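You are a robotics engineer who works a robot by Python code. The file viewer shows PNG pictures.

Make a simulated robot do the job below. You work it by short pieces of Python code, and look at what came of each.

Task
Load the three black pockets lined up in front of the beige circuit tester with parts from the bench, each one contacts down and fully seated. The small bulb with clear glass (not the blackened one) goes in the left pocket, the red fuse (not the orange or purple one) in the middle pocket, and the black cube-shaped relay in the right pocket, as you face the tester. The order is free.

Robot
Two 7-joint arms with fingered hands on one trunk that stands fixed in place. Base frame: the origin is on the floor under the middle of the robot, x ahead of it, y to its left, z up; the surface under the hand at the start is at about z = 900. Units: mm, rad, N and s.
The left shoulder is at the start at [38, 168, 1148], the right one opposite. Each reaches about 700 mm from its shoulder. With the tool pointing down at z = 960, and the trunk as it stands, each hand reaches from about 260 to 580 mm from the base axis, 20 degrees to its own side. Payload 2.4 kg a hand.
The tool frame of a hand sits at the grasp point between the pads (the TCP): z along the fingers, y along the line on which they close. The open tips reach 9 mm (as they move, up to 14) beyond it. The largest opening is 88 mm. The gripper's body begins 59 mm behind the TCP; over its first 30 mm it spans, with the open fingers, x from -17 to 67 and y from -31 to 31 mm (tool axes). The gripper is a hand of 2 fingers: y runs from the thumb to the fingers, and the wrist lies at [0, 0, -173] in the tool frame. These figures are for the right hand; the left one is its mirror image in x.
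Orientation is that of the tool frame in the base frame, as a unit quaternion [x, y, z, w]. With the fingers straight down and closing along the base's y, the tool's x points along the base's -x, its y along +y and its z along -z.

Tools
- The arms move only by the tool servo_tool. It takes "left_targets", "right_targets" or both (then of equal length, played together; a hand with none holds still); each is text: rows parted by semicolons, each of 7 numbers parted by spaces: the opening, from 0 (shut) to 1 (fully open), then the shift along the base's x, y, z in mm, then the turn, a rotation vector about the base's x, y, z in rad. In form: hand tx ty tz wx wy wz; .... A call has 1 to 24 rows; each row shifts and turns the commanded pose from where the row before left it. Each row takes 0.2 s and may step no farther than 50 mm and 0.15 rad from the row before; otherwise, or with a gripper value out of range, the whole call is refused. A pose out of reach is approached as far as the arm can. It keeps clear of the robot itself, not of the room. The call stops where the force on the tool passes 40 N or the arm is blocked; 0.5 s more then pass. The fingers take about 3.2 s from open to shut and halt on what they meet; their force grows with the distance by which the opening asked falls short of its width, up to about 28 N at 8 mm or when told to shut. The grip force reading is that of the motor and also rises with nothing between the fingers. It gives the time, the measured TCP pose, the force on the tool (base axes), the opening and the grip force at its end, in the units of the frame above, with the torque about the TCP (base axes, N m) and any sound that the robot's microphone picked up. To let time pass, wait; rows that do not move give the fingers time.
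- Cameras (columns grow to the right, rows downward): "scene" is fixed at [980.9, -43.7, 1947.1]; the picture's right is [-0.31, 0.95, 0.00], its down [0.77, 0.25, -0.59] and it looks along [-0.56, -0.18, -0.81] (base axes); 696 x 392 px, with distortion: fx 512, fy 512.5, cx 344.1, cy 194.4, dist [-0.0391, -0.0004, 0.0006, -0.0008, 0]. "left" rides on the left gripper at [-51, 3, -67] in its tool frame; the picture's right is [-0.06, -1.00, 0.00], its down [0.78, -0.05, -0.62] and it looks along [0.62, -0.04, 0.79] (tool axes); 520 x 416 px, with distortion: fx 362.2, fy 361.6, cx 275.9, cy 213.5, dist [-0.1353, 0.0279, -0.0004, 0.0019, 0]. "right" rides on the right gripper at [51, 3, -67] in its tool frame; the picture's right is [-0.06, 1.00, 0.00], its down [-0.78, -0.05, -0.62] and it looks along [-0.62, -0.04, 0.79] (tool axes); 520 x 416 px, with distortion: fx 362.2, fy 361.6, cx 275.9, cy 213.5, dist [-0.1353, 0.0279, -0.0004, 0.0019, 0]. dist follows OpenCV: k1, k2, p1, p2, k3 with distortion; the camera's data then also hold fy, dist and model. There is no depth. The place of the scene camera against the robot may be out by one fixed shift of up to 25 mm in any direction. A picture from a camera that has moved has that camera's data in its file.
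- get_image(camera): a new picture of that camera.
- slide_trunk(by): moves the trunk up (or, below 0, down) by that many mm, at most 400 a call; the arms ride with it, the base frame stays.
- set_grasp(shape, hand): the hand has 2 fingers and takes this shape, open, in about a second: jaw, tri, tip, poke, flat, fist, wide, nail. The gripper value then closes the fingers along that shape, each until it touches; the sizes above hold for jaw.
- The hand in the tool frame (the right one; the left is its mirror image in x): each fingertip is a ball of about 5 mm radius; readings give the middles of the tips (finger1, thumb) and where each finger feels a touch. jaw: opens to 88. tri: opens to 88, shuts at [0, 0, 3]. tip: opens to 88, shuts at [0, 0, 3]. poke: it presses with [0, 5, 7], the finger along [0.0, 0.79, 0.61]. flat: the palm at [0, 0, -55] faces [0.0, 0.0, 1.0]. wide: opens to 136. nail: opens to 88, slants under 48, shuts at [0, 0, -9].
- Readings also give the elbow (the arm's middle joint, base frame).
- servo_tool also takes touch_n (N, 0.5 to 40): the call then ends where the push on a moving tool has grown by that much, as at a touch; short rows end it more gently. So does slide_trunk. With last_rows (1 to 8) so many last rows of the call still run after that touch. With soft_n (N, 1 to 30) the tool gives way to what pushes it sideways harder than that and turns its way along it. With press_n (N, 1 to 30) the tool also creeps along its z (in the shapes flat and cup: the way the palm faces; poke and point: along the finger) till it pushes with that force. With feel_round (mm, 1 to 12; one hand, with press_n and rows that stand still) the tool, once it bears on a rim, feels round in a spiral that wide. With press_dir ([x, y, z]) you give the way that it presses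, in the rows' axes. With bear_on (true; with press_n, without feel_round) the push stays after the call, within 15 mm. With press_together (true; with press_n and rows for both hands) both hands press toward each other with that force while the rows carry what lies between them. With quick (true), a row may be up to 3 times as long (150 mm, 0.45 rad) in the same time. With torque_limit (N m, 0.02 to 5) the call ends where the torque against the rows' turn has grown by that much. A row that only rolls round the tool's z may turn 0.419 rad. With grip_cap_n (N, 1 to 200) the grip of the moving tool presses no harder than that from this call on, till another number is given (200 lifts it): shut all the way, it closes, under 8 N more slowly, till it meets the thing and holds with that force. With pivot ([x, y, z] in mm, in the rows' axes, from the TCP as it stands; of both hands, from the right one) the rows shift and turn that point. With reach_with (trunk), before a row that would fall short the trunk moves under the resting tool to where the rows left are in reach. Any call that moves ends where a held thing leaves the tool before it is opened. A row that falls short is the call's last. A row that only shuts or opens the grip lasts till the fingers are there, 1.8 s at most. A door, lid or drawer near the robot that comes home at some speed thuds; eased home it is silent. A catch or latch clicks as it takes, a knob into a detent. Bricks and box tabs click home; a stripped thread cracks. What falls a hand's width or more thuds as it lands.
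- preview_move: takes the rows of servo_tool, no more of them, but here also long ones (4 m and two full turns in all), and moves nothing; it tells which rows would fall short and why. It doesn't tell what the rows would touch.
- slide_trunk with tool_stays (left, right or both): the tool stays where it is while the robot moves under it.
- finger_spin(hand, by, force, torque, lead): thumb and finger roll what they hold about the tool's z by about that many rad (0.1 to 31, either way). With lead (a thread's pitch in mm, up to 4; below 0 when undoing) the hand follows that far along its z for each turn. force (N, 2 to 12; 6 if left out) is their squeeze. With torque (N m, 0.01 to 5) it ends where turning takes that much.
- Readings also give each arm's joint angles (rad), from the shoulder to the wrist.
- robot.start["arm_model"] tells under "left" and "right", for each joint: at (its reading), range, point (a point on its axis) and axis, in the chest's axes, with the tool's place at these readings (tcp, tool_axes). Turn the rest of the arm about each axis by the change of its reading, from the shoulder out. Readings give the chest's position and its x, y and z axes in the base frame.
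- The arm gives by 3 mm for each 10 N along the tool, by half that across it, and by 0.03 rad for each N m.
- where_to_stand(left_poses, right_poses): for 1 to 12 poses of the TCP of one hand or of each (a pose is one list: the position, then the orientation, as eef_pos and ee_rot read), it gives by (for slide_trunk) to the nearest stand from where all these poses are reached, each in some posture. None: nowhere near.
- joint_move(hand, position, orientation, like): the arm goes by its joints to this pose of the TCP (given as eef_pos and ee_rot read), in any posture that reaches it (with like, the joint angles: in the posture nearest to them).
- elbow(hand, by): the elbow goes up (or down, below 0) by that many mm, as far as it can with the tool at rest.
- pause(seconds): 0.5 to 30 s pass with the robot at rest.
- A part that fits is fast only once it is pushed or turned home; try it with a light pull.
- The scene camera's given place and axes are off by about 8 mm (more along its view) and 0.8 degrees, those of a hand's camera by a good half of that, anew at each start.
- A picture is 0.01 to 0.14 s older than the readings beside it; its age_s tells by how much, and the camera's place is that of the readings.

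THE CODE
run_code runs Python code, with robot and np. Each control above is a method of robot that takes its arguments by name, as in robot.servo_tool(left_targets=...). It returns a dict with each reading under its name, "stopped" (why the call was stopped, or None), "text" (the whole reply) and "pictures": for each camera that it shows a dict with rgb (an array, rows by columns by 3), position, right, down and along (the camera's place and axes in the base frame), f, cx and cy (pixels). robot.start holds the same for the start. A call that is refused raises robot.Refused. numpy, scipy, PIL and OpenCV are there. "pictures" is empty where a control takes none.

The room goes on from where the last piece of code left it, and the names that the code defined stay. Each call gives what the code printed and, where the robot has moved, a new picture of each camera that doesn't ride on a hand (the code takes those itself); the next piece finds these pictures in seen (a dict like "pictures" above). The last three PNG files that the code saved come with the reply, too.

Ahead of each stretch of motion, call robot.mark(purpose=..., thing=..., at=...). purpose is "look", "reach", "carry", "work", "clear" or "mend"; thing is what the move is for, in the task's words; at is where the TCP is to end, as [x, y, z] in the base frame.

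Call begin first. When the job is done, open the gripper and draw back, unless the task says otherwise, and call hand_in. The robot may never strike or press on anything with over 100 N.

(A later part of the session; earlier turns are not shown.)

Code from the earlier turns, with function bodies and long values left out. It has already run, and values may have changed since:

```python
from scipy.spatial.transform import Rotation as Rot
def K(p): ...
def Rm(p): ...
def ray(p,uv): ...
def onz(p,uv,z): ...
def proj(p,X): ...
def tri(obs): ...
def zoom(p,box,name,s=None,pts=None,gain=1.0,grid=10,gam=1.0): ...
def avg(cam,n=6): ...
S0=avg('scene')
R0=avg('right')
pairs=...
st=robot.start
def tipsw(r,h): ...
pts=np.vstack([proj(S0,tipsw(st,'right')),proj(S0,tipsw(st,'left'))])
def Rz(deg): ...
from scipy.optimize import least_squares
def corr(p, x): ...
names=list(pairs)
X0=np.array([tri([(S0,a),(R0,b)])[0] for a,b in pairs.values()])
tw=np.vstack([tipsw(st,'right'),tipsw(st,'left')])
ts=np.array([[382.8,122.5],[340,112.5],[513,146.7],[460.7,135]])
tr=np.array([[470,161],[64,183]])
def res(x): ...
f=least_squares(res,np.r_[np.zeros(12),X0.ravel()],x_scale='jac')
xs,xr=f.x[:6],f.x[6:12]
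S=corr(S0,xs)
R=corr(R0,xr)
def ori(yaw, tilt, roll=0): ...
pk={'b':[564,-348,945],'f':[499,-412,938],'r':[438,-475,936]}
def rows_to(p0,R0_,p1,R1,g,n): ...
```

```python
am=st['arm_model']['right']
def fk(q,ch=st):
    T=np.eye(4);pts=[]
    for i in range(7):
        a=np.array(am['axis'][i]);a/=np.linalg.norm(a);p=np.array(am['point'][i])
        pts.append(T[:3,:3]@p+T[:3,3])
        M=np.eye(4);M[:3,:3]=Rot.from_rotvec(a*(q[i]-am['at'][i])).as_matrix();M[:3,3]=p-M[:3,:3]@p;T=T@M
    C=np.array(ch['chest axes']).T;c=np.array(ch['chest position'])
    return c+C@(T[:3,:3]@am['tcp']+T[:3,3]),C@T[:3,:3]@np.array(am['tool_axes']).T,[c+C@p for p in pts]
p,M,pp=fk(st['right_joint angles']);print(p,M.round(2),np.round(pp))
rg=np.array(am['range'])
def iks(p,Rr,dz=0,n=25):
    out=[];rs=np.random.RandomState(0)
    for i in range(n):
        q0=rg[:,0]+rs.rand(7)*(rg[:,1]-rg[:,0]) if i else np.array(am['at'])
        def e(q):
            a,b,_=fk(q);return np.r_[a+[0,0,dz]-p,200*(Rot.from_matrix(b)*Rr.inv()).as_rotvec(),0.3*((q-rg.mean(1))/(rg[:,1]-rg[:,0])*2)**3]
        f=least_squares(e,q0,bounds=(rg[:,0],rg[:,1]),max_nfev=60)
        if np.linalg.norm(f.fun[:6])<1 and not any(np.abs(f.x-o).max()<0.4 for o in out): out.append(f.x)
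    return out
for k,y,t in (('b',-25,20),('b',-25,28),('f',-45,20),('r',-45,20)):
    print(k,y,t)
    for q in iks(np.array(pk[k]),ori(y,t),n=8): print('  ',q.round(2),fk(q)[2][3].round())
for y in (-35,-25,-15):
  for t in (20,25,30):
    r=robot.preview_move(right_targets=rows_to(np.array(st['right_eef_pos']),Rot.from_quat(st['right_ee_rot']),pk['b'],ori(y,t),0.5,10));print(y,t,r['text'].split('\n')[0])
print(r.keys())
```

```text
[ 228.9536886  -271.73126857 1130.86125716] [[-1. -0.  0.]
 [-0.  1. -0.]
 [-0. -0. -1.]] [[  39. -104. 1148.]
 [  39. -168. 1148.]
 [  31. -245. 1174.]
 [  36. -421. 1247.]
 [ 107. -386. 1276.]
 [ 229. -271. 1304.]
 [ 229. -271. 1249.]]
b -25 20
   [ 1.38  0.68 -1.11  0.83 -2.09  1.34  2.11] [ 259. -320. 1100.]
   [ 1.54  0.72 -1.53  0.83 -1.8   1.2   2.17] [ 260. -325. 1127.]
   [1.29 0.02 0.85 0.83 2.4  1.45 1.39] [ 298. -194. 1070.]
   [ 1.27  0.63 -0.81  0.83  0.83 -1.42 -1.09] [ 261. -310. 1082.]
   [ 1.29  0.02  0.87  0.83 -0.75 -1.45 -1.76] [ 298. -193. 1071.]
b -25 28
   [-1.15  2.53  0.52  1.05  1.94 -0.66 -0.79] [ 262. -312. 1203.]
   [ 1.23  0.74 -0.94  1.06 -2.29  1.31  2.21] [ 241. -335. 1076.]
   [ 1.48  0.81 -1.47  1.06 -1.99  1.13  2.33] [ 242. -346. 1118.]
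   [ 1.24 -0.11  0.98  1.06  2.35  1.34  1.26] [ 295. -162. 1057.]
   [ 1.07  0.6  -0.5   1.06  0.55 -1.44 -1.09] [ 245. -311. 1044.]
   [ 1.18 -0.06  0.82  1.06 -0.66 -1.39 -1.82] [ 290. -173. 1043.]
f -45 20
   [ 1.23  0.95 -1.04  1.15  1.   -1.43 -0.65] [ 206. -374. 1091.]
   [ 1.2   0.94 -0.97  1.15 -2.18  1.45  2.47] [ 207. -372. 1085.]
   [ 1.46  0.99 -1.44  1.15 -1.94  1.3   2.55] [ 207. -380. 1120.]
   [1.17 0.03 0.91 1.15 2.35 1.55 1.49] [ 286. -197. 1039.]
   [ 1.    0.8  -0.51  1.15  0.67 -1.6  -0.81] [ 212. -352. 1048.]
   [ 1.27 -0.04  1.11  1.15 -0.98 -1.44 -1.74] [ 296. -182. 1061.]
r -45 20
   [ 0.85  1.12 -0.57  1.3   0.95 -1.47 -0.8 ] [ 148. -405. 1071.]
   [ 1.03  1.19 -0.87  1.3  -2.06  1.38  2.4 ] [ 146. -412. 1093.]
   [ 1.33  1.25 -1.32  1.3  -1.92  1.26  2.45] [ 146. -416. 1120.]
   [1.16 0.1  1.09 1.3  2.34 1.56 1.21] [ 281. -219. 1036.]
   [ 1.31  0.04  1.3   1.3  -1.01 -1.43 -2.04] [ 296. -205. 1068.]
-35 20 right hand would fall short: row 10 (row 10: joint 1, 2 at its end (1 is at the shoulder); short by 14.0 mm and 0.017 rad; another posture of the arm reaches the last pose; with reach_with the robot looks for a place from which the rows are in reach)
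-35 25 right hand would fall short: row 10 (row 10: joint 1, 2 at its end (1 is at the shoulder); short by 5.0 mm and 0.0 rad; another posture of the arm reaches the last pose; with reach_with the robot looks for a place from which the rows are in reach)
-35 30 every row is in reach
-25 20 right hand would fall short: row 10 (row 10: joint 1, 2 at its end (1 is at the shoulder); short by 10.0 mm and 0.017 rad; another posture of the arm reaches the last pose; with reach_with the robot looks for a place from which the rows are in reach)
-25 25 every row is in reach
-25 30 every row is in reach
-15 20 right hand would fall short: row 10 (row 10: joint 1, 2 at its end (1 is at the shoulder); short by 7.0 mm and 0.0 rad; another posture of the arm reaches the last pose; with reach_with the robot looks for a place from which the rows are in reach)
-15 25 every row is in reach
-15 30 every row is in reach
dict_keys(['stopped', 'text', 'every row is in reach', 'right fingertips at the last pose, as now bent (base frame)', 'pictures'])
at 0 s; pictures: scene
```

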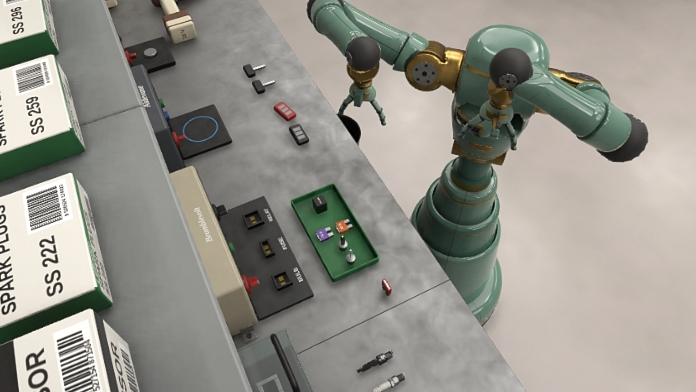

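```python
c=np.array([onz(R,uv,936) for uv in [(196,155),(222.5,173),(204.5,192),(179,175)]]);print(c.round(1),c.mean(0))
for i in range(4):
    d=c[(i+1)%4]-c[i];print(np.linalg.norm(d).round(1),np.degrees(np.arctan2(d[1],d[0])).round(1))
c=np.array([onz(R,uv,934) for uv in [(411.8,276.3),(426,286.5),(419.7,291.5),(406,280)]]);print(c.round(1),c.mean(0))
for i in range(4):
    d=c[(i+1)%4]-c[i];print(np.linalg.norm(d).round(1),np.degrees(np.arctan2(d[1],d[0])).round(1))
def ik(p,Rr,q0,ch=st):
    def e(q):
        a,b,_=fk(q,ch);return np.r_[a-p,200*(Rot.from_matrix(b)*Rr.inv()).as_rotvec(),0.5*(q-q0)]
    return least_squares(e,q0,bounds=(rg[:,0],rg[:,1])).x
Rr=ori(-38,12);ph=np.array([347,-339,925])-Rr.apply([0,0,85]);print(ph)
q1=ik(ph,Rr,np.array([0.8,1.3,-0.7,1.9,1.3,-1.6,-0.7]));print(q1.round(2))
qs=np.array(st['right_joint angles'])
for s in np.linspace(0,1,9):
    a,b,pp=fk(qs+(q1-qs)*s);print(a.round(),b[:,2].round(2),pp[3].round())
```

```text
[[ 328.7 -339.1  936. ]
 [ 347.5 -319.7  936. ]
 [ 366.  -338.5  936. ]
 [ 346.9 -357.4  936. ]] [ 347.24813907 -338.67571166  936.        ]
27.0 45.9
26.4 -45.5
26.9 -135.2
25.9 134.7
[[ 493.5 -132.5  934. ]
 [ 512.7 -112.1  934. ]
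 [ 521.1 -117.8  934. ]
 [ 499.1 -138.   934. ]] [ 506.60855584 -125.10330025  934.        ]
28.0 46.5
10.1 -34.2
29.8 -137.4
7.9 135.7
[ 333.07388491 -328.11972644 1008.14254606]
[ 0.87  1.42 -0.62  2.13  1.37 -1.73 -0.29]
[ 229. -272. 1131.] [ 0. -0. -1.] [  36. -421. 1247.]
[ 242. -287. 1118.] [ 0.03  0.   -1.  ] [  37. -427. 1230.]
[ 254. -300. 1104.] [ 0.06 -0.   -1.  ] [  40. -432. 1212.]
[ 266. -311. 1089.] [ 0.09 -0.01 -1.  ] [  45. -436. 1195.]
[ 279. -320. 1073.] [ 0.1  -0.02 -0.99] [  51. -438. 1179.]
[ 292. -326. 1056.] [ 0.12 -0.04 -0.99] [  60. -439. 1164.]
[ 305. -329. 1039.] [ 0.13 -0.06 -0.99] [  70. -438. 1149.]
[ 319. -330. 1023.] [ 0.15 -0.09 -0.98] [  82. -436. 1136.]
[ 333. -328. 1008.] [ 0.16 -0.13 -0.98] [  95. -433. 1125.]
at 0 s; pictures: none, as the robot has not moved
```

```python
V={}
def snap(name,r,n=6):
    p=avg('right',n); p['tcp']=np.array(r['right_eef_pos']); p['rot']=Rot.from_quat(r['right_ee_rot']); p['tips']=np.array(r['right_fingertips']); V[name]=p; return p
R0['tcp']=np.array(st['right_eef_pos']);R0['rot']=Rot.from_quat(st['right_ee_rot']);R0['tips']=np.array(st['right_fingertips']);V['0']=R0
def show(r):
    print('\n'.join(l for l in r['text'].split('\n') if not l.startswith('left_')))
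Rr=ori(-45,12);ph=np.array([347,-339,925])-Rr.apply([0,0,90])
q1=ik(ph,Rr,q1)
robot.mark(purpose='reach',thing='black cube-shaped relay',at=[347,-339,927])
r=robot.joint_move(hand='right',position=list(ph),orientation=list(Rr.as_quat()),like=list(q1));show(r)
cmd=[ph.copy(),Rr];print(ph,Rr.as_quat(),r['right_ee_rot'])
p=snap('1',r);zoom(p,(0,0,520,416),'a.png',grid=20,gam=0.7)
```

```text
time_s: 2.3
right_eef_pos: [333.5, -324.9, 1013.9]
right_ee_rot: [0.381, 0.919, -0.039, 0.096]
right_contact_force: [1.1, 0.8, -0.7]
right_moment: [-0.01, 0.04, 0.01]
right_finger_gap: 87.9
right_grip_force: 0.1
right_shape: jaw
right_fingertips: [[-0.3, 48.0, 3.9], [0.0, -50.5, 2.7]]
right_joint angles: [0.89, 1.389, -0.6, 2.138, 1.368, -1.798, -0.147]
right_elbow: [98.6, -429.4, 1118.9]
trunk travel left (down, up): [-378.0, 472.0]
chest position: [22.2, -1.9, 1148.7]
chest axes: [[0.9971, 0.0001, -0.0761], [0.0, 1.0, 0.0014], [0.0761, -0.0014, 0.9971]]
[ 333.76858102 -325.76858102 1013.03328407] [ 0.38058705  0.91881842 -0.04000131  0.09657171] [0.381, 0.919, -0.039, 0.096]
at 2 s; pictures: scene, a.png
```

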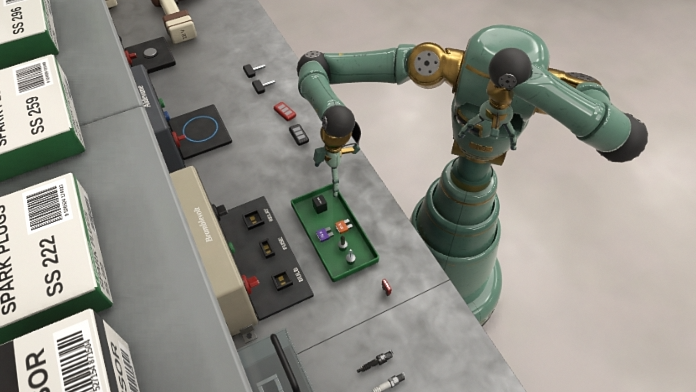

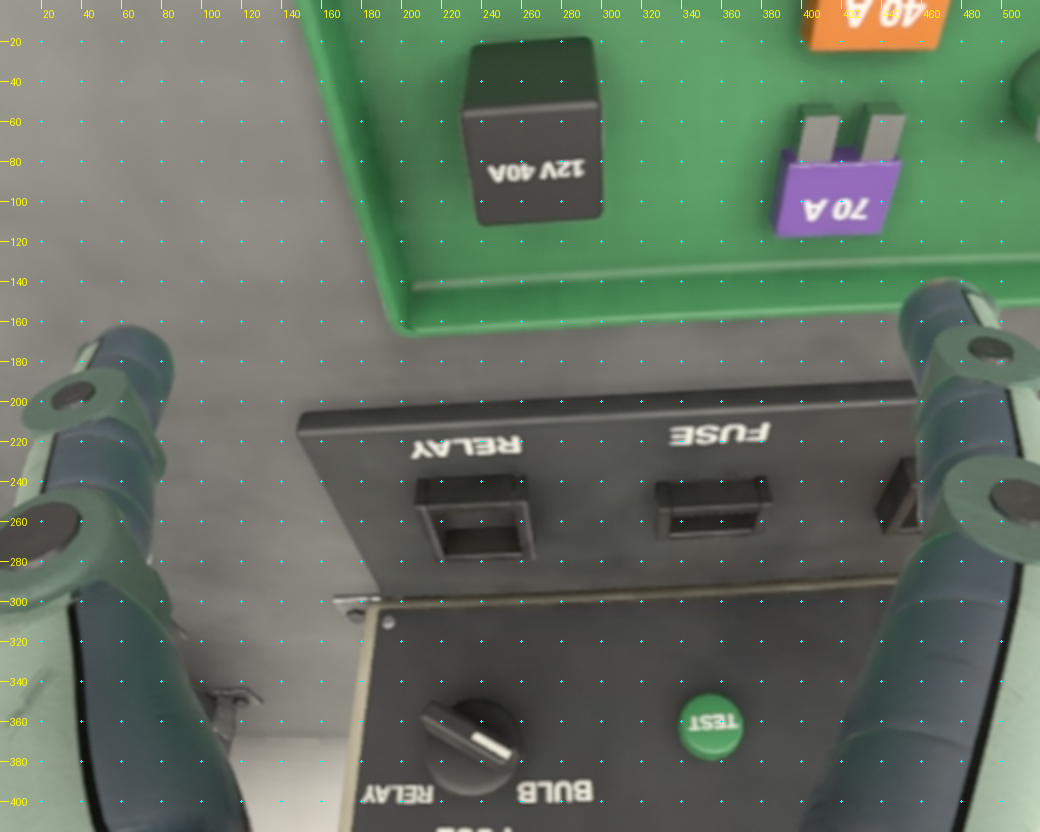

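```python
S1=avg('scene'); r1=r
zoom(V['1'],(215,5,465,130),'a.png',gam=0.6)
zoom(V['1'],(195,205,395,290),'b.png',gam=0.5)
zoom(R0,(170,130,310,240),'c.png',gam=0.6)
```

```text
at 2 s; pictures: a.png, b.png, c.png
```

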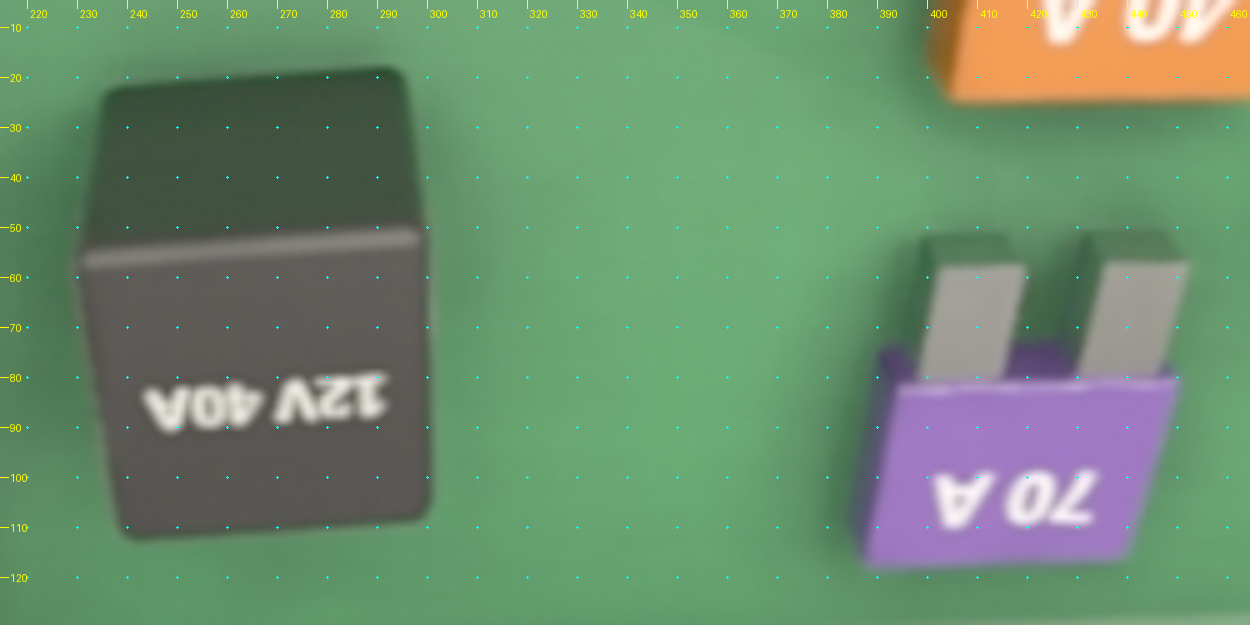

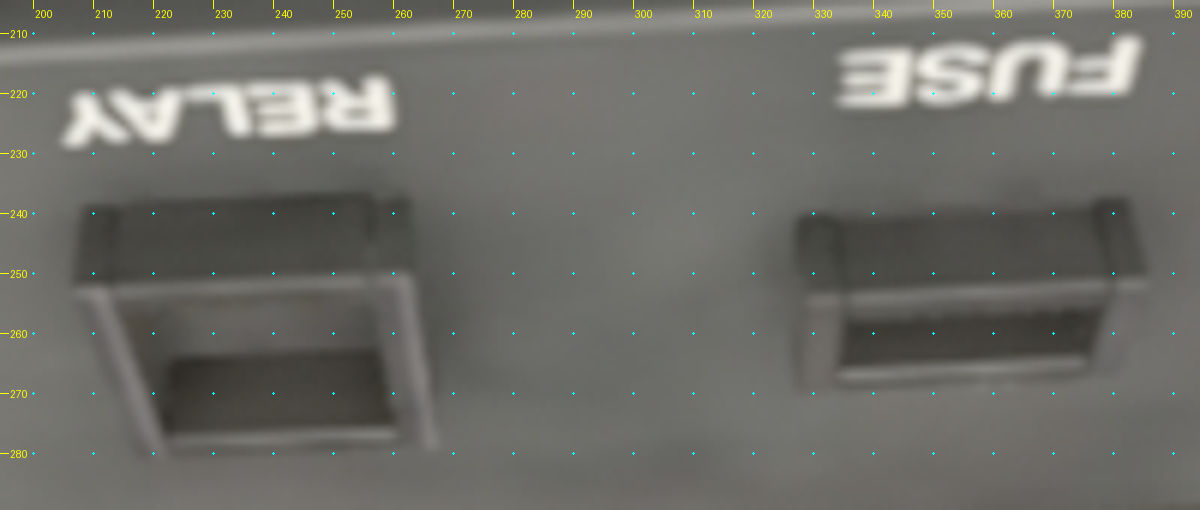

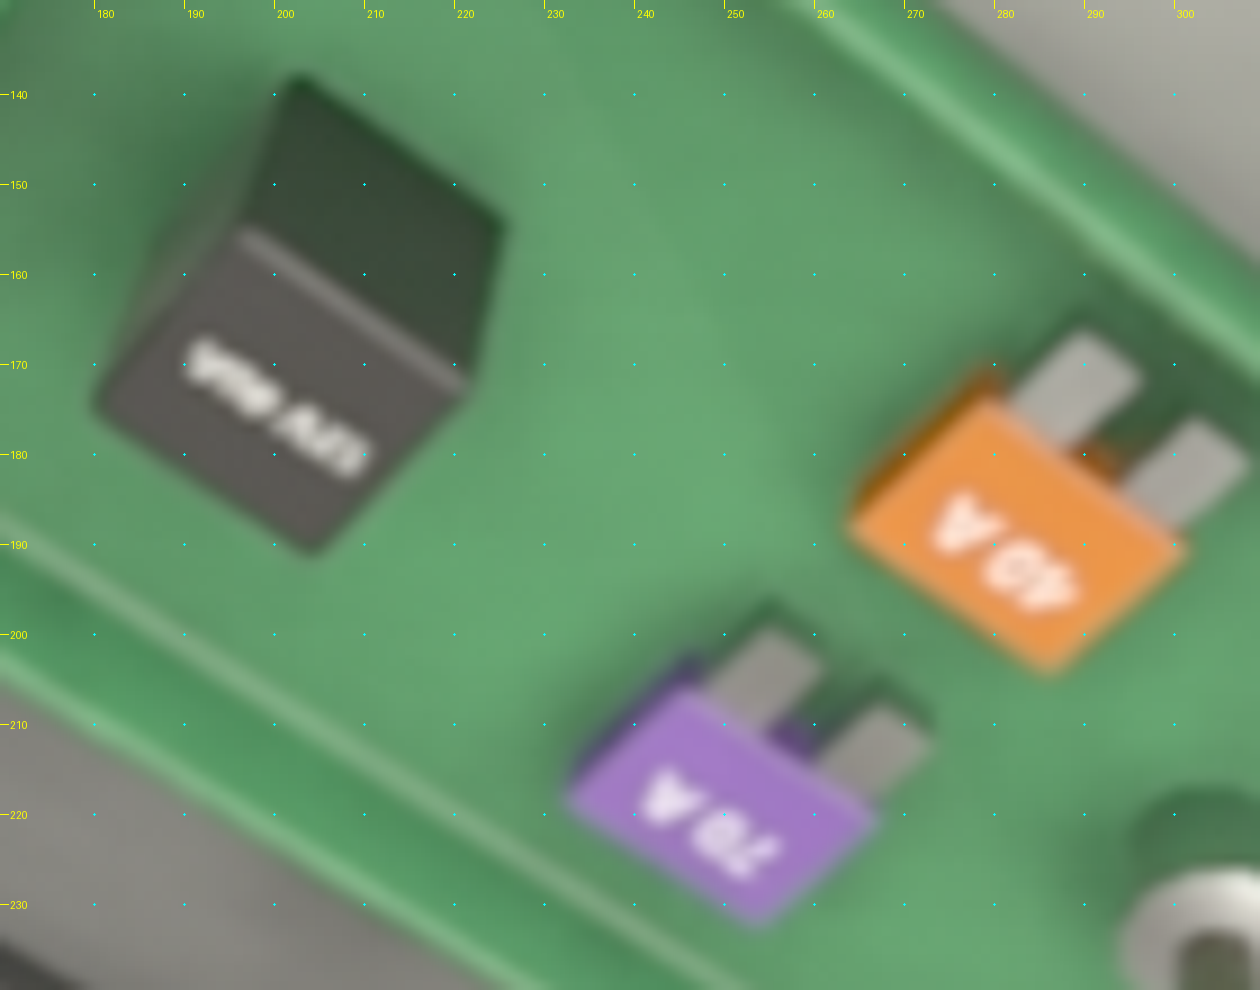

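```python
V['S']=S0
OB={k:{'S':a,'0':b} for k,(a,b) in pairs.items()}
OB['relaytop']={'S':(319,200),'0':(200.3,174.8),'1':(268.3,85)}
OB['purple']={'S':(321,233.5),'0':(248.5,221),'1':(417.3,104.5)}
OB['FUSE']['0']=(183.7,258.2);OB['FUSE']['1']=(359.2,216.5)
OB['RELAY']['0']=(112.8,218.2);OB['RELAY']['1']=(233,223)
OB['rA']={'0':(196,154.8),'1':(229.7,56.5)}
OB['rB']={'0':(222.5,172.8),'1':(300,51.6)}
OB['rC']={'0':(204.3,192.3),'1':(301,108.6)}
OB['rD']={'0':(179,175),'1':(238.5,113)}
OB['rAb']={'0':(202.3,137),'1':(235.3,22)}
OB['rBb']={'0':(226.3,153.8),'1':(295.3,17.3)}
OB['pA']={'0':(245.8,205.6),'1':(394.2,81.7)}
OB['pB']={'0':(267.5,220.6),'1':(450.7,80.3)}
OB['pC']={'0':(253.8,233),'1':(440,116.5)}
OB['pD']={'0':(232,218.4),'1':(387.3,118.2)}
OB['oD']={'0':(263.2,188.4),'1':(404.4,25)}
OB['green']={'S':(231.5,247),'0':(124,347.5),'1':(356,361)}
OB['fpin']={'S':(266.5,247),'0':(165.5,281.5),'1':(356.3,259.5)}
def BA(verbose=True):
    global xs,xr,PT
    names=[k for k in OB if len(OB[k])>1]; vs=[v for v in V if v!='S' and any(v in OB[k] for k in names)]
    X0=np.array([tri([(corr(V[v],xs if v=='S' else xr),uv) for v,uv in OB[k].items()])[0] for k in names])
    def res(x):
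        X=x[12+6*len(vs):].reshape(-1,3)
        o=[x[:3]/15,x[3:6]/0.01,x[6:9]/4,x[9:12]/0.007]
        for v in ['S']+vs:
            if v=='S': c=corr(S0,x[:6])
            else:
                d=x[12+6*vs.index(v):18+6*vs.index(v)];c=corr(V[v],x[6:12]+d);o+=[d[:3]/0.3,d[3:]/0.0015]
            ids=[i for i,k in enumerate(names) if v in OB[k]]
            o.append((proj(c,X[ids])-np.array([OB[names[i]][v] for i in ids])).ravel()/0.5)
        o.append((proj(corr(S0,x[:6]),tw)-ts).ravel()/0.8); o.append((proj(corr(R0,x[6:12]),tw[:2])-tr).ravel()/6)
        z=[X[names.index(k),2] for k in ('BULB','FUSE','RELAY')];o.append((z-np.mean(z))/0.3)
        z=[X[names.index(k),2] for k in ('rA','rB','rC','rD')];o.append((z-np.mean(z))/0.3)
        return np.concatenate(o)
    f=least_squares(res,np.r_[xs,xr,np.zeros(6*len(vs)),X0.ravel()],x_scale='jac',loss='soft_l1',f_scale=2)
    xs,xr=f.x[:6],f.x[6:12];PT=dict(zip(names,f.x[12+6*len(vs):].reshape(-1,3)))
    for i,v in enumerate(vs):V[v]['d']=f.x[12+6*i:18+6*i]
    sd=np.sqrt(np.diag(np.linalg.inv(f.jac.T@f.jac)))
    np.set_printoptions(suppress=True,linewidth=150)
    print('xs',xs.round(4),'\nxr',xr.round(4),sd[6:12].round(4),'cost',f.cost)
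    if verbose:
        for i,k in enumerate(names):print(k,PT[k].round(1),sd[12+6*len(vs)+3*i:][:3].round(1))
def C(v): return corr(V[v],xs) if v=='S' else corr(V[v],xr+V[v].get('d',0))
BA()
print(np.mean([PT[k] for k in ('rA','rB','rC','rD')],0))
print(proj(C('0'),tw[:2]))
```

```text
xs [-8.1366 10.     -8.0054 -0.0104 -0.0156  0.001 ] 
xr [ 3.3695  5.8557  2.8826 -0.0083  0.0004 -0.0012] [1.0591 1.1001 1.1137 0.0039 0.0039 0.0042] cost 13.633072084763594
bulbtip [ 464.1 -224.   955.2] [1.7 1.2 1.9]
bulbflange [ 464.4 -223.4  920.7] [1.7 1.2 2.1]
darktip [ 436.4 -252.1  954.6] [1.6 1.1 1.9]
relaytop [ 348.6 -341.   937.6] [1.1 1.  2. ]
orange [ 386.4 -273.6  912.7] [1.5 1.  2.1]
purple [ 422.1 -309.1  913.7] [1.5 1.  2. ]
fusetop [ 508.9 -126.3  932.7] [2.  1.4 2.1]
trayc1 [ 442.3 -164.6  921. ] [1.7 1.2 2.1]
trayc2 [ 526.2 -244.4  919. ] [1.9 1.4 2.1]
BULB [ 537.6 -324.2  912.4] [1.9 1.5 1.9]
FUSE [ 473.6 -388.4  912.4] [1.5 1.4 1.9]
RELAY [ 410.8 -451.8  912.4] [1.3 1.5 1.9]
platec [ 570.4 -274.8  908.8] [2.  1.5 2.2]
rA [ 329.3 -341.4  937. ] [1.1 0.9 1.9]
rB [ 348.5 -322.2  937. ] [1.2 0.9 2. ]
rC [ 367.1 -340.8  937. ] [1.3 1.  2. ]
rD [ 348.  -360.1  937. ] [1.1 1.  2. ]
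rAb [ 329.2 -341.1  904.5] [1.1 1.  2.5]
rBb [ 348.4 -322.2  903.4] [1.4 1.  3. ]
pA [ 402.3 -309.7  913.6] [5.6 1.7 8.2]
pB [ 431.  -290.2  903. ] [16.4  1.6 20.3]
pC [ 447.6 -306.4  903.1] [29.3  4.9 32.7]
pD [ 418.9 -325.5  912.1] [5.7 2.2 7.4]
oD [ 382.2 -290.   913.9] [3.  0.9 5.1]
green [ 551.8 -466.   980.2] [1.9 1.8 1.8]
fpin [ 500.1 -414.4  924.5] [1.7 1.5 2. ]
[ 348.2192191  -341.12923877  937.0144429 ]
[[467.77292219 163.70315536]
 [ 73.09287993 184.87474438]]
at 2 s; pictures: none, as the robot has not moved
```

```python
def pose(r): return np.array(r['right_eef_pos']),Rot.from_quat(r['right_ee_rot'])
def fmt(rows): return ';'.join(' '.join('%.4f'%v for v in row) for row in rows)
def path_rows(p0,Ra,pts,Rb,g,n,g0=None):
    # Bezier through control points, eased
    cp=np.array([p0]+list(pts),float);rows=[];last=p0;ls=0;w=(Rb*Ra.inv()).as_rotvec() if Rb is not None else np.zeros(3)
    for i in range(1,n+1):
        u=i/n;s=0.4*u+0.6*(3*u*u-2*u**3);c=cp.copy()
        while len(c)>1:c=c[:-1]*(1-s)+c[1:]*s
        rows.append([g if g0 is None else g0+(g-g0)*u,*(c[0]-last),*(w*(s-ls))]);last=c[0];ls=s
    return rows
def brief(r):
    p,Rr=pose(r);e=(Rr*Rot.from_quat([0,1,0,0]).inv()).as_euler('ZYX',degrees=True)*[1,-1,1]
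    print('t',r['time_s'],'stop',r['stopped'],'p',p,'ytr',e.round(2),'F',r['right_contact_force'],'M',r['right_moment'],'gap',r['right_finger_gap'],'grip',r['right_grip_force'],'tips',r['right_fingertips'],'q',r['right_joint angles'])
    for l in r['text'].split('\n'):
        if l.split(':')[0] not in st: print('  >',l)
def go(pts,Rb,g,n,**kw):
    global r
    p0,Ra=pose(r);r=robot.servo_tool(right_targets=fmt(path_rows(p0,Ra,pts,Rb,g,n)),**kw);brief(r);return r
Rr=ori(-45,12)
go([[347,-340,933]],Rr,45/88,8)
p=snap('2',r);zoom(p,(0,0,520,416),'a.png',grid=20,gam=0.7,pts=proj(C('2'),[PT[k] for k in ('rA','rB','rC','rD','rAb','rBb','FUSE','RELAY','green')]+list(tipsw(r,'right'))))
```

```text
t 4.3 stop None p [ 347.3 -340.6  931.5] ytr [-45.04  11.89   0.09] F [-0.2, 0.5, 0.7] M [-0.03, -0.03, 0.03] gap 44.4 grip 0.0 tips [[0.2, 27.2, 4.2], [-0.9, -28.0, 2.5]] q [0.703, 1.382, -0.707, 2.042, 1.197, -1.536, -0.194]
  > right joints allow a turn about the tool's z of: [3.491, -2.793]
at 4 s; pictures: scene, a.png
```

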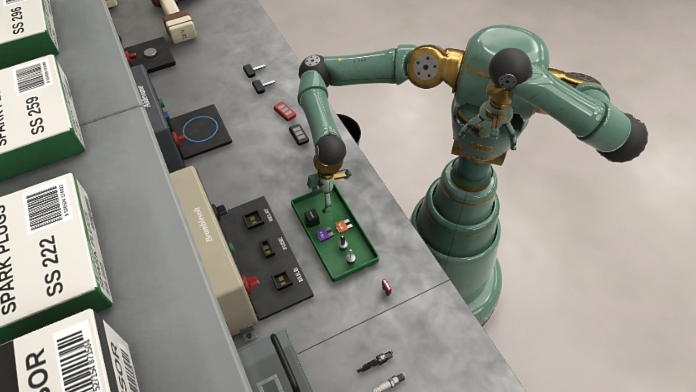

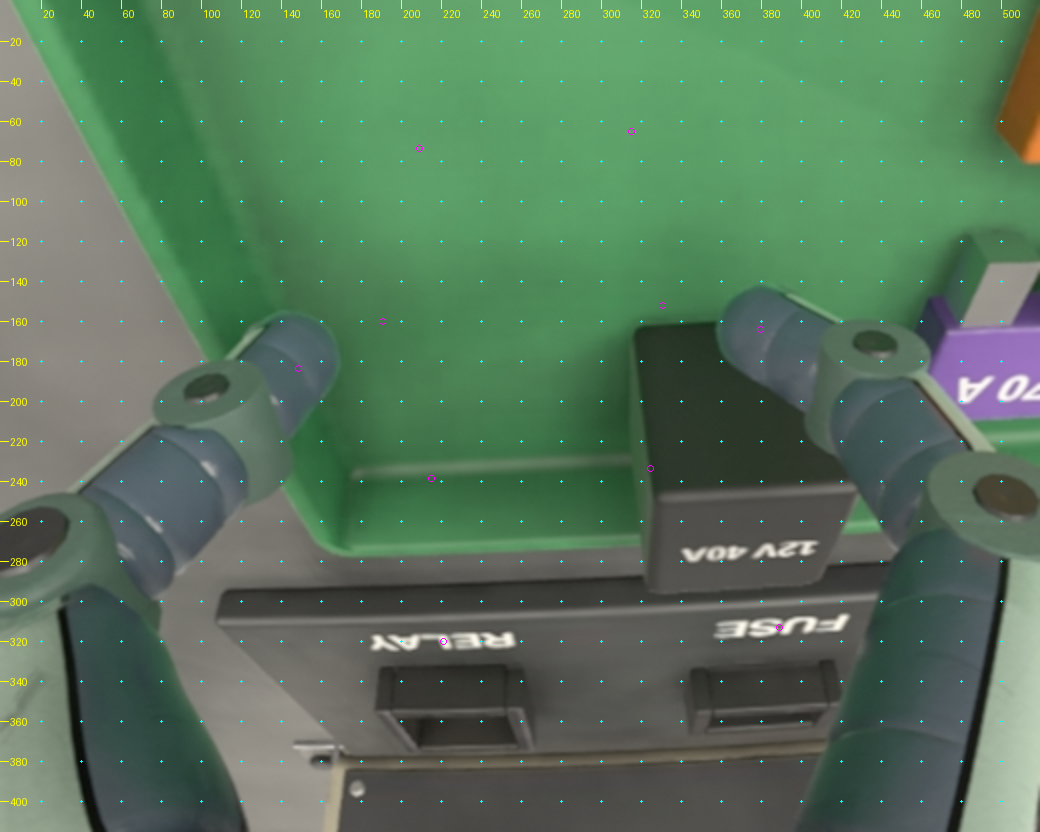

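```python
p=snap('2',r)
zoom(p,(300,110,520,330),'a.png',gam=0.6)
zoom(p,(170,295,430,390),'b.png',gam=0.5)
S2=avg('scene');zoom(S2,(280,170,400,305),'c.png')
```

```text
at 4 s; pictures: a.png, b.png, c.png
```

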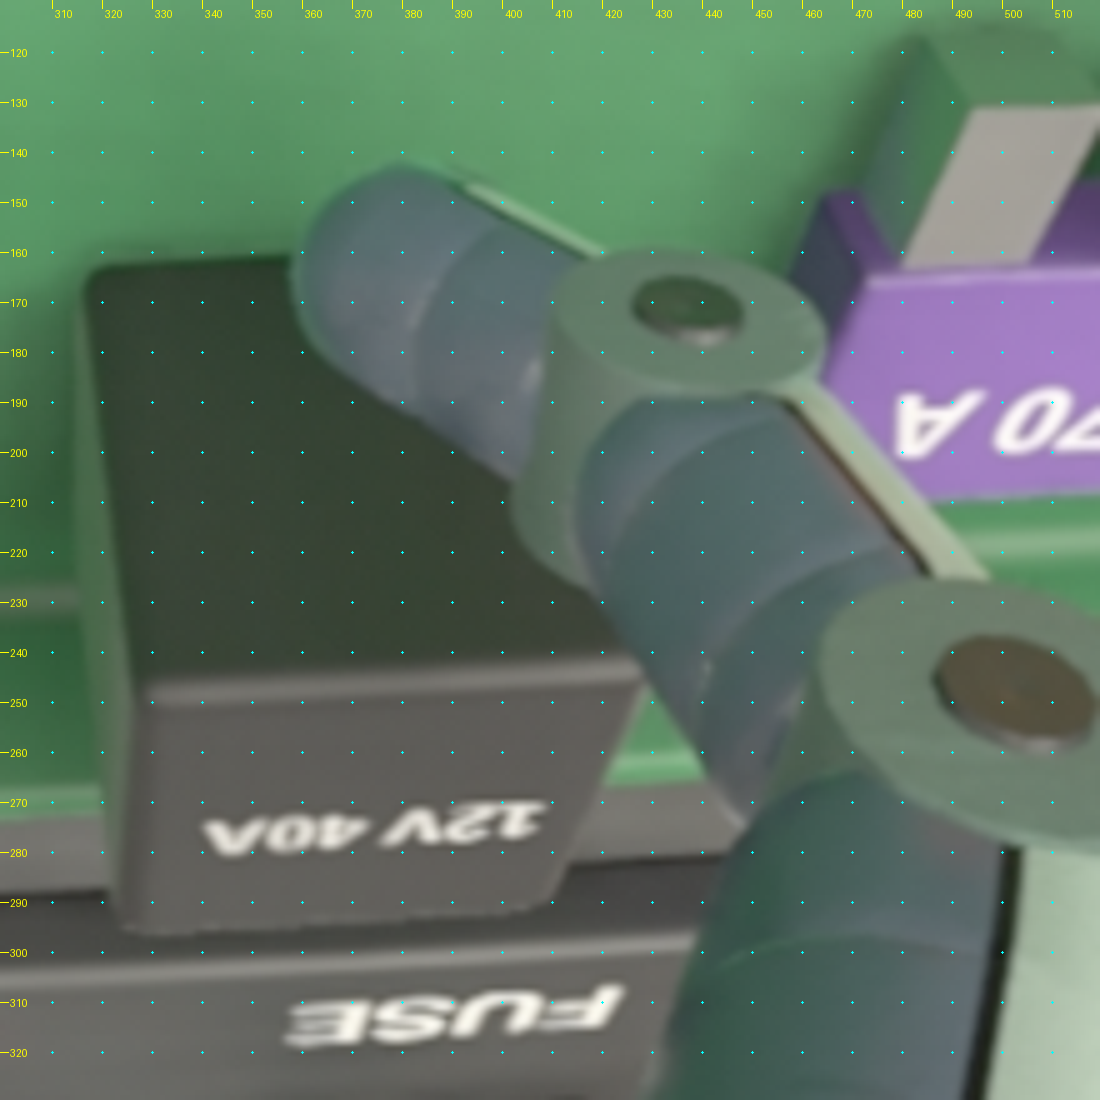

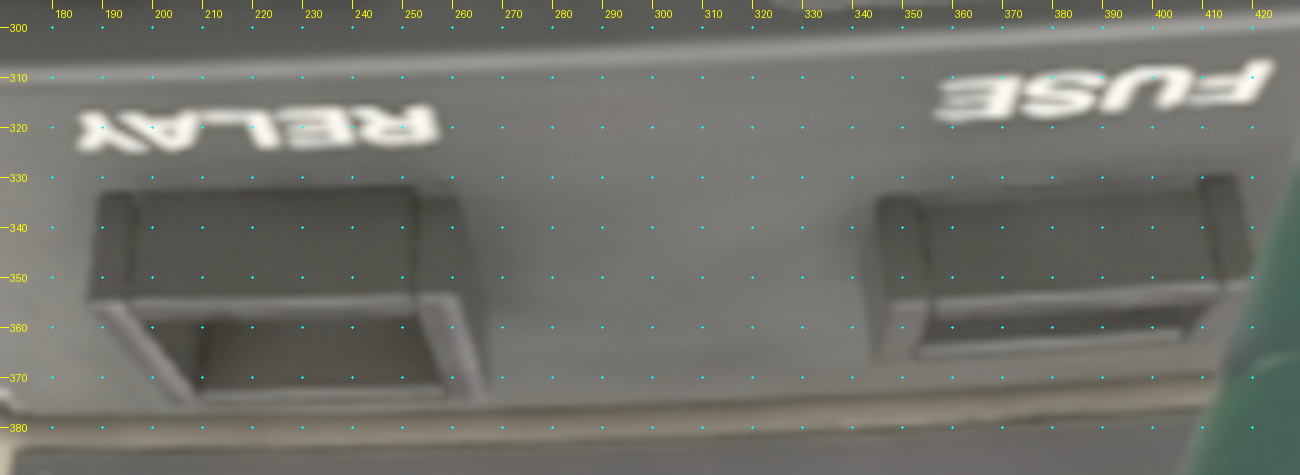

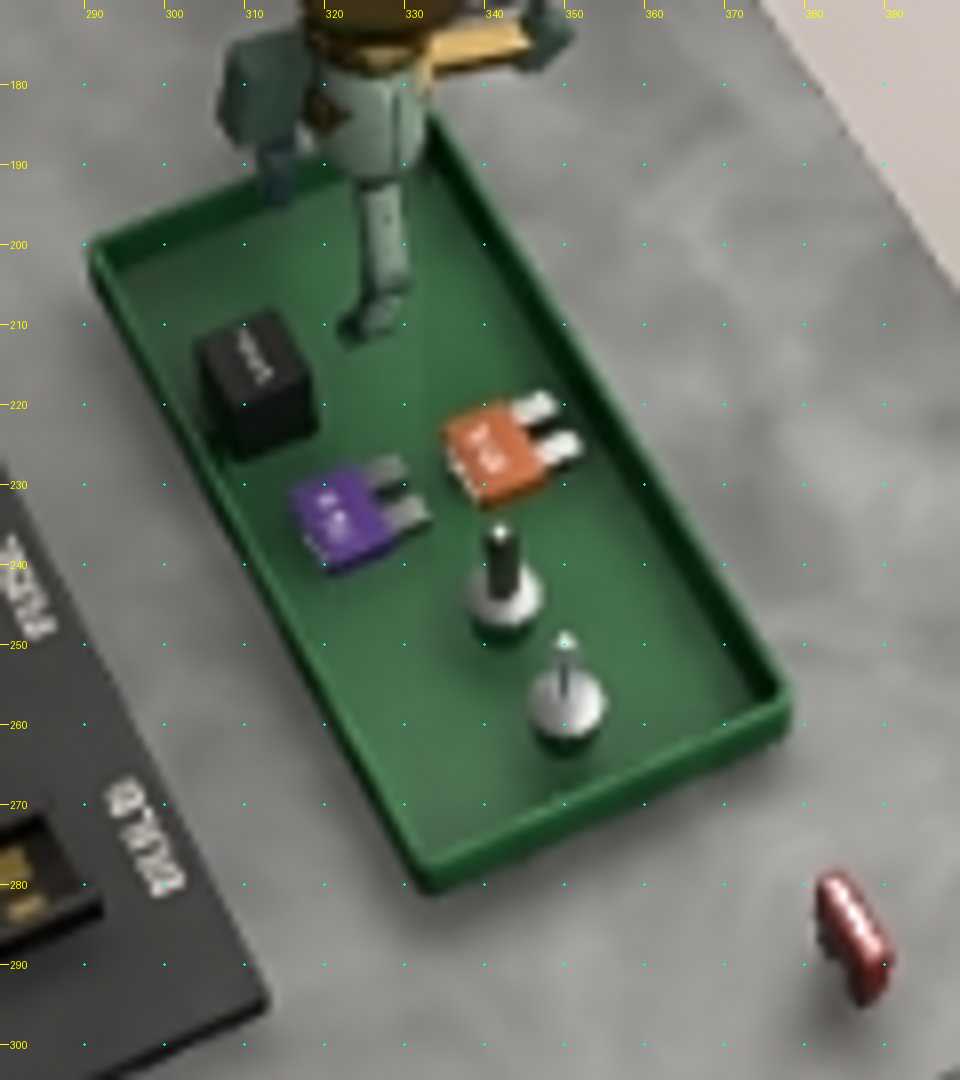

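```python
OB['FUSE']['2']=(389.5,312.7);OB['RELAY']['2']=(221.5,320.2);OB['pA']['2']=(472.3,165.3)
OB['blA']={'0':(255.2,199),'1':(402.2,57.7),'2':(494,131)}
OB['rpA']={'0':(84.5,226.5),'1':(206.5,253),'2':(186.8,355)}
OB['rpB']={'0':(119.5,244),'1':(263.5,250.8),'2':(261.5,353.6)}
OB['rpBb']={'0':(122,237),'1':(263,237.2),'2':(261,333.5)}
OB['rpAb']={'0':(88,217.3),'1':(207.8,238.5),'2':(189.3,333)}
OB['fpAb']={'0':(156.3,262.3),'1':(327.5,240),'2':(345,333.7)}
OB['fpBb']={'0':(186.5,278),'1':(382.6,237.3),'2':(416.5,329.3)}
OB['screw']={'1':(193.7,310.7),'2':(178,393.7)}
BA()
zt=PT['rA'][2]
c=np.array([onz(C('2'),uv,zt) for uv in [(326.5,248.5),(430,243),(409.5,291),(322,297)]]);print(c.round(1),c.mean(0))
for i in range(4):
    d=c[(i+1)%4]-c[i];print(np.linalg.norm(d).round(1),np.degrees(np.arctan2(d[1],d[0])).round(1))
print(onz(C('2'),(316,163.5),PT['rAb'][2]),tri([(C('S'),(311.2,214.2)),(C('2'),(374.5,275))]))
print(proj(C('S'),tipsw(r,'right')),proj(C('2'),tipsw(r,'right')))
def tn(X): X=np.array(X); return np.array([(X[0]+X[1])/2**.5,(X[0]-X[1])/2**.5,X[2]])
def xy(t,n,z): return np.array([(t+n)/2**.5,(t-n)/2**.5,z])
print(tn(c.mean(0)),tn(PT['pA']),tn(PT['pD']),tn(pose(r)[0]),tn(PT['trayc2']))
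```

```text
xs [-8.0278 11.2057 -5.292  -0.009  -0.0151  0.0001] 
xr [ 3.0553  5.9425  2.7377 -0.0069  0.0027 -0.0003] [0.9792 1.0668 1.1034 0.0032 0.0034 0.004 ] cost 25.227236664876976
bulbtip [ 463.4 -223.5  955.6] [1.5 1.1 1.7]
bulbflange [ 463.6 -222.9  921.2] [1.6 1.2 1.8]
darktip [ 435.7 -251.6  955. ] [1.4 1.  1.7]
relaytop [ 348.1 -340.3  937.9] [1.1 0.9 1.8]
orange [ 385.7 -273.   913.2] [1.4 1.  1.9]
purple [ 421.4 -308.4  914.2] [1.4 1.  1.8]
fusetop [ 508.  -125.9  933.3] [1.8 1.3 1.9]
trayc1 [ 441.6 -164.1  921.6] [1.6 1.2 1.9]
trayc2 [ 525.2 -243.8  919.4] [1.7 1.3 1.8]
BULB [ 536.5 -323.4  912.7] [1.6 1.4 1.5]
FUSE [ 472.7 -387.4  912.7] [1.3 1.2 1.5]
RELAY [ 410.2 -450.5  912.7] [1.1 1.2 1.5]
platec [ 569.3 -274.1  909.1] [1.8 1.5 1.9]
rA [ 328.9 -340.9  937.1] [1.  0.8 1.8]
rB [ 348.  -321.7  937.1] [1.1 0.8 1.8]
rC [ 366.7 -340.2  937.1] [1.2 0.9 1.8]
rD [ 347.5 -359.5  937.2] [1.1 0.9 1.8]
rAb [ 328.8 -340.5  904.6] [1.1 1.  2.4]
rBb [ 348.  -321.6  903.4] [1.3 1.  2.8]
pA [ 402.4 -309.3  912.8] [1.4 0.9 1.7]
pB [ 431.8 -289.6  901.6] [16.6  1.5 20.6]
pC [ 445.8 -305.5  904.7] [27.6  4.5 30.8]
pD [ 418.7 -324.9  911.8] [5.6 2.1 7.3]
oD [ 381.9 -289.4  913.9] [2.9 0.9 5. ]
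green [ 550.9 -464.9  980.1] [1.7 1.6 1.6]
fpin [ 499.2 -413.4  924.6] [1.5 1.4 1.7]
blA [ 394.7 -298.9  912.7] [1.4 0.9 1.7]
rpA [ 406.2 -476.4  926.6] [1.1 1.3 1.5]
rpB [ 435.6 -447.5  926.2] [1.3 1.3 1.5]
rpBb [ 435.7 -448.2  914.5] [1.3 1.4 1.6]
rpAb [ 406.7 -477.7  913.1] [1.1 1.4 1.6]
fpAb [ 477.  -421.2  912.9] [1.6 1.4 1.7]
fpBb [ 506.5 -391.3  913. ] [1.9 1.4 1.7]
screw [ 452.8 -571.5  925.4] [1.9 3.1 1.9]
[[ 372.4 -345.1  937.1]
 [ 391.7 -325.7  937.1]
 [ 411.8 -344.4  937.1]
 [ 392.4 -365.   937.1]] [ 392.05096039 -345.07813476  937.1345981 ]
27.4 45.1
27.4 -43.0
28.3 -133.2
28.2 135.1
[ 372.516032   -345.18553821  904.5812949 ] (array([ 391.77984735, -343.56601031,  938.30293119]), [0.59, 0.59])
[[323.43900229 210.66130815]
 [313.52299916 193.63940646]] [[380.15553349 163.28112031]
 [149.09022536 183.13957554]]
[ 33.21480353 521.22898179 937.1345981 ] [ 65.88244452 503.25637536 912.77153305] [ 66.30744746 525.82842551 911.77437993] [  4.73761543 486.41875478 931.5       ] [198.96543937 543.8075003  919.41744315]
at 4 s; pictures: none, as the robot has not moved
```

```python
tgt=xy(33.2,519.8,931.5)
robot.mark(purpose='reach',thing='black cube-shaped relay',at=list(tgt))
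go([xy(28,486.4,931.5),xy(33.2,490,931.5),tgt],Rr,45/88,7);print(tgt)
p=snap('3',r);zoom(p,(0,0,520,416),'a.png',grid=20,gam=0.7,pts=proj(C('3'),list(c)+[PT[k] for k in ('FUSE','RELAY')]+list(tipsw(r,'right'))))
```

```text
t 6.2 stop None p [ 390.7 -344.8  932.1] ytr [-44.95  12.4   -0.22] F [0.2, 0.0, 0.6] M [0.0, -0.01, -0.02] gap 44.4 grip 0.2 tips [[0.2, 27.2, 4.2], [-0.9, -28.0, 2.5]] q [0.82, 1.201, -0.721, 1.843, 1.117, -1.639, -0.298]
  > right joints allow a turn about the tool's z of: [3.491, -2.618]
[ 391.03005    -344.07815973  931.5       ]
at 6 s; pictures: scene, a.png
```

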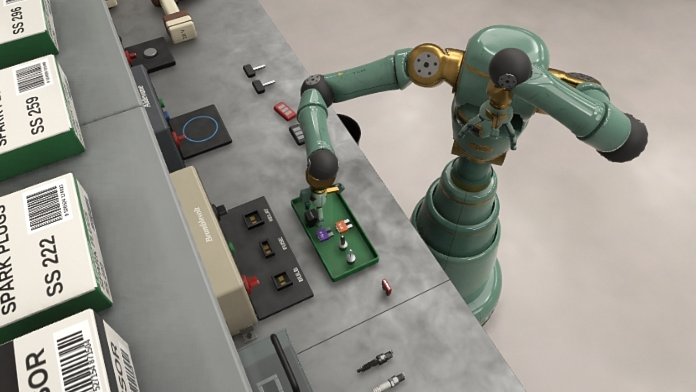

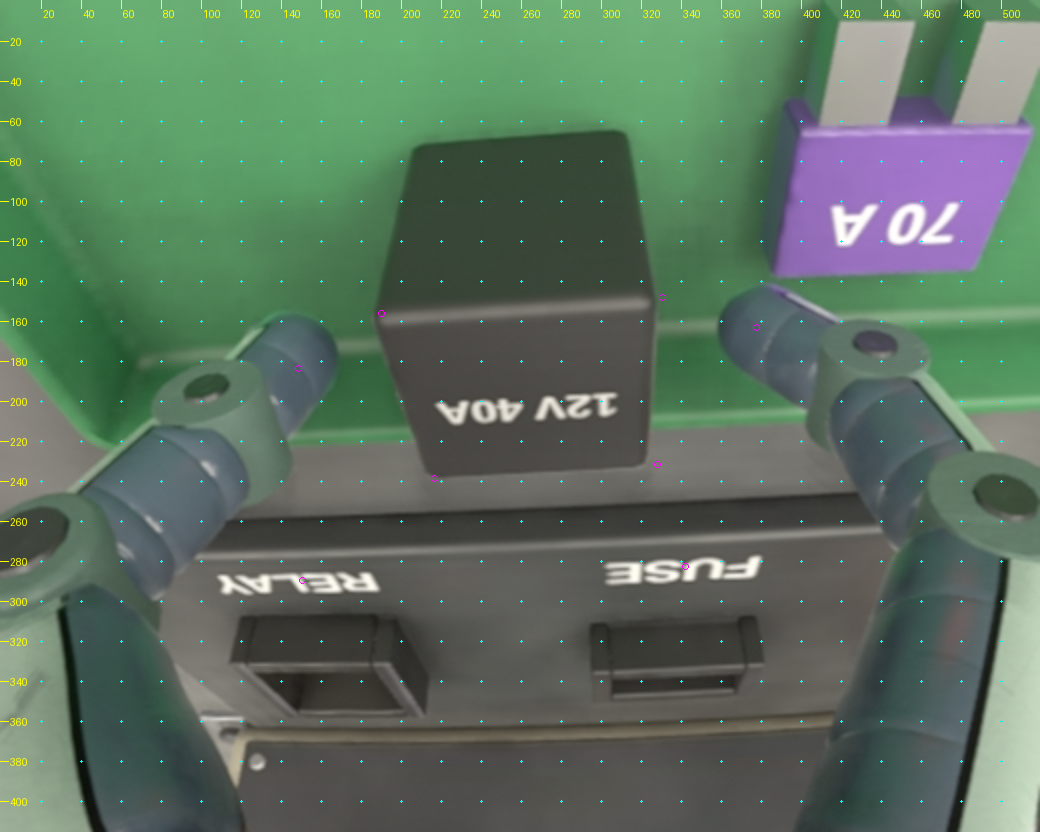

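```python
r=robot.servo_tool(right_targets='0 0 0 0 0 0 0',grip_cap_n=18);brief(r)
p=snap('4',r);zoom(p,(0,0,520,416),'a.png',grid=20,gam=0.7,pts=proj(C('4'),list(tipsw(r,'right'))))
zoom(V['3'],(100,270,400,390),'b.png',gam=0.5)
zoom(V['3'],(170,50,345,250),'c.png',gam=0.6)
```

```text
t 7.6 stop None p [ 390.7 -344.8  931.9] ytr [-44.95  12.4   -0.22] F [-0.4, -0.5, -0.7] M [0.0, -0.03, 0.0] gap 23.4 grip 18.1 tips [[-0.3, 16.7, 3.9], [0.2, -16.2, 3.1]] q [0.819, 1.201, -0.721, 1.843, 1.117, -1.637, -0.298]
  > left_mean force: [0.01, -0.23, 0.19]
  > right_mean force: [0.12, -0.07, 0.17]
  > right_touch: [[0.2, 13.8, 2.9], [0.1, -14.4, 2.9]]
  > right joints allow a turn about the tool's z of: [3.491, -2.618]
at 8 s; pictures: scene, a.png, b.png, c.png
```

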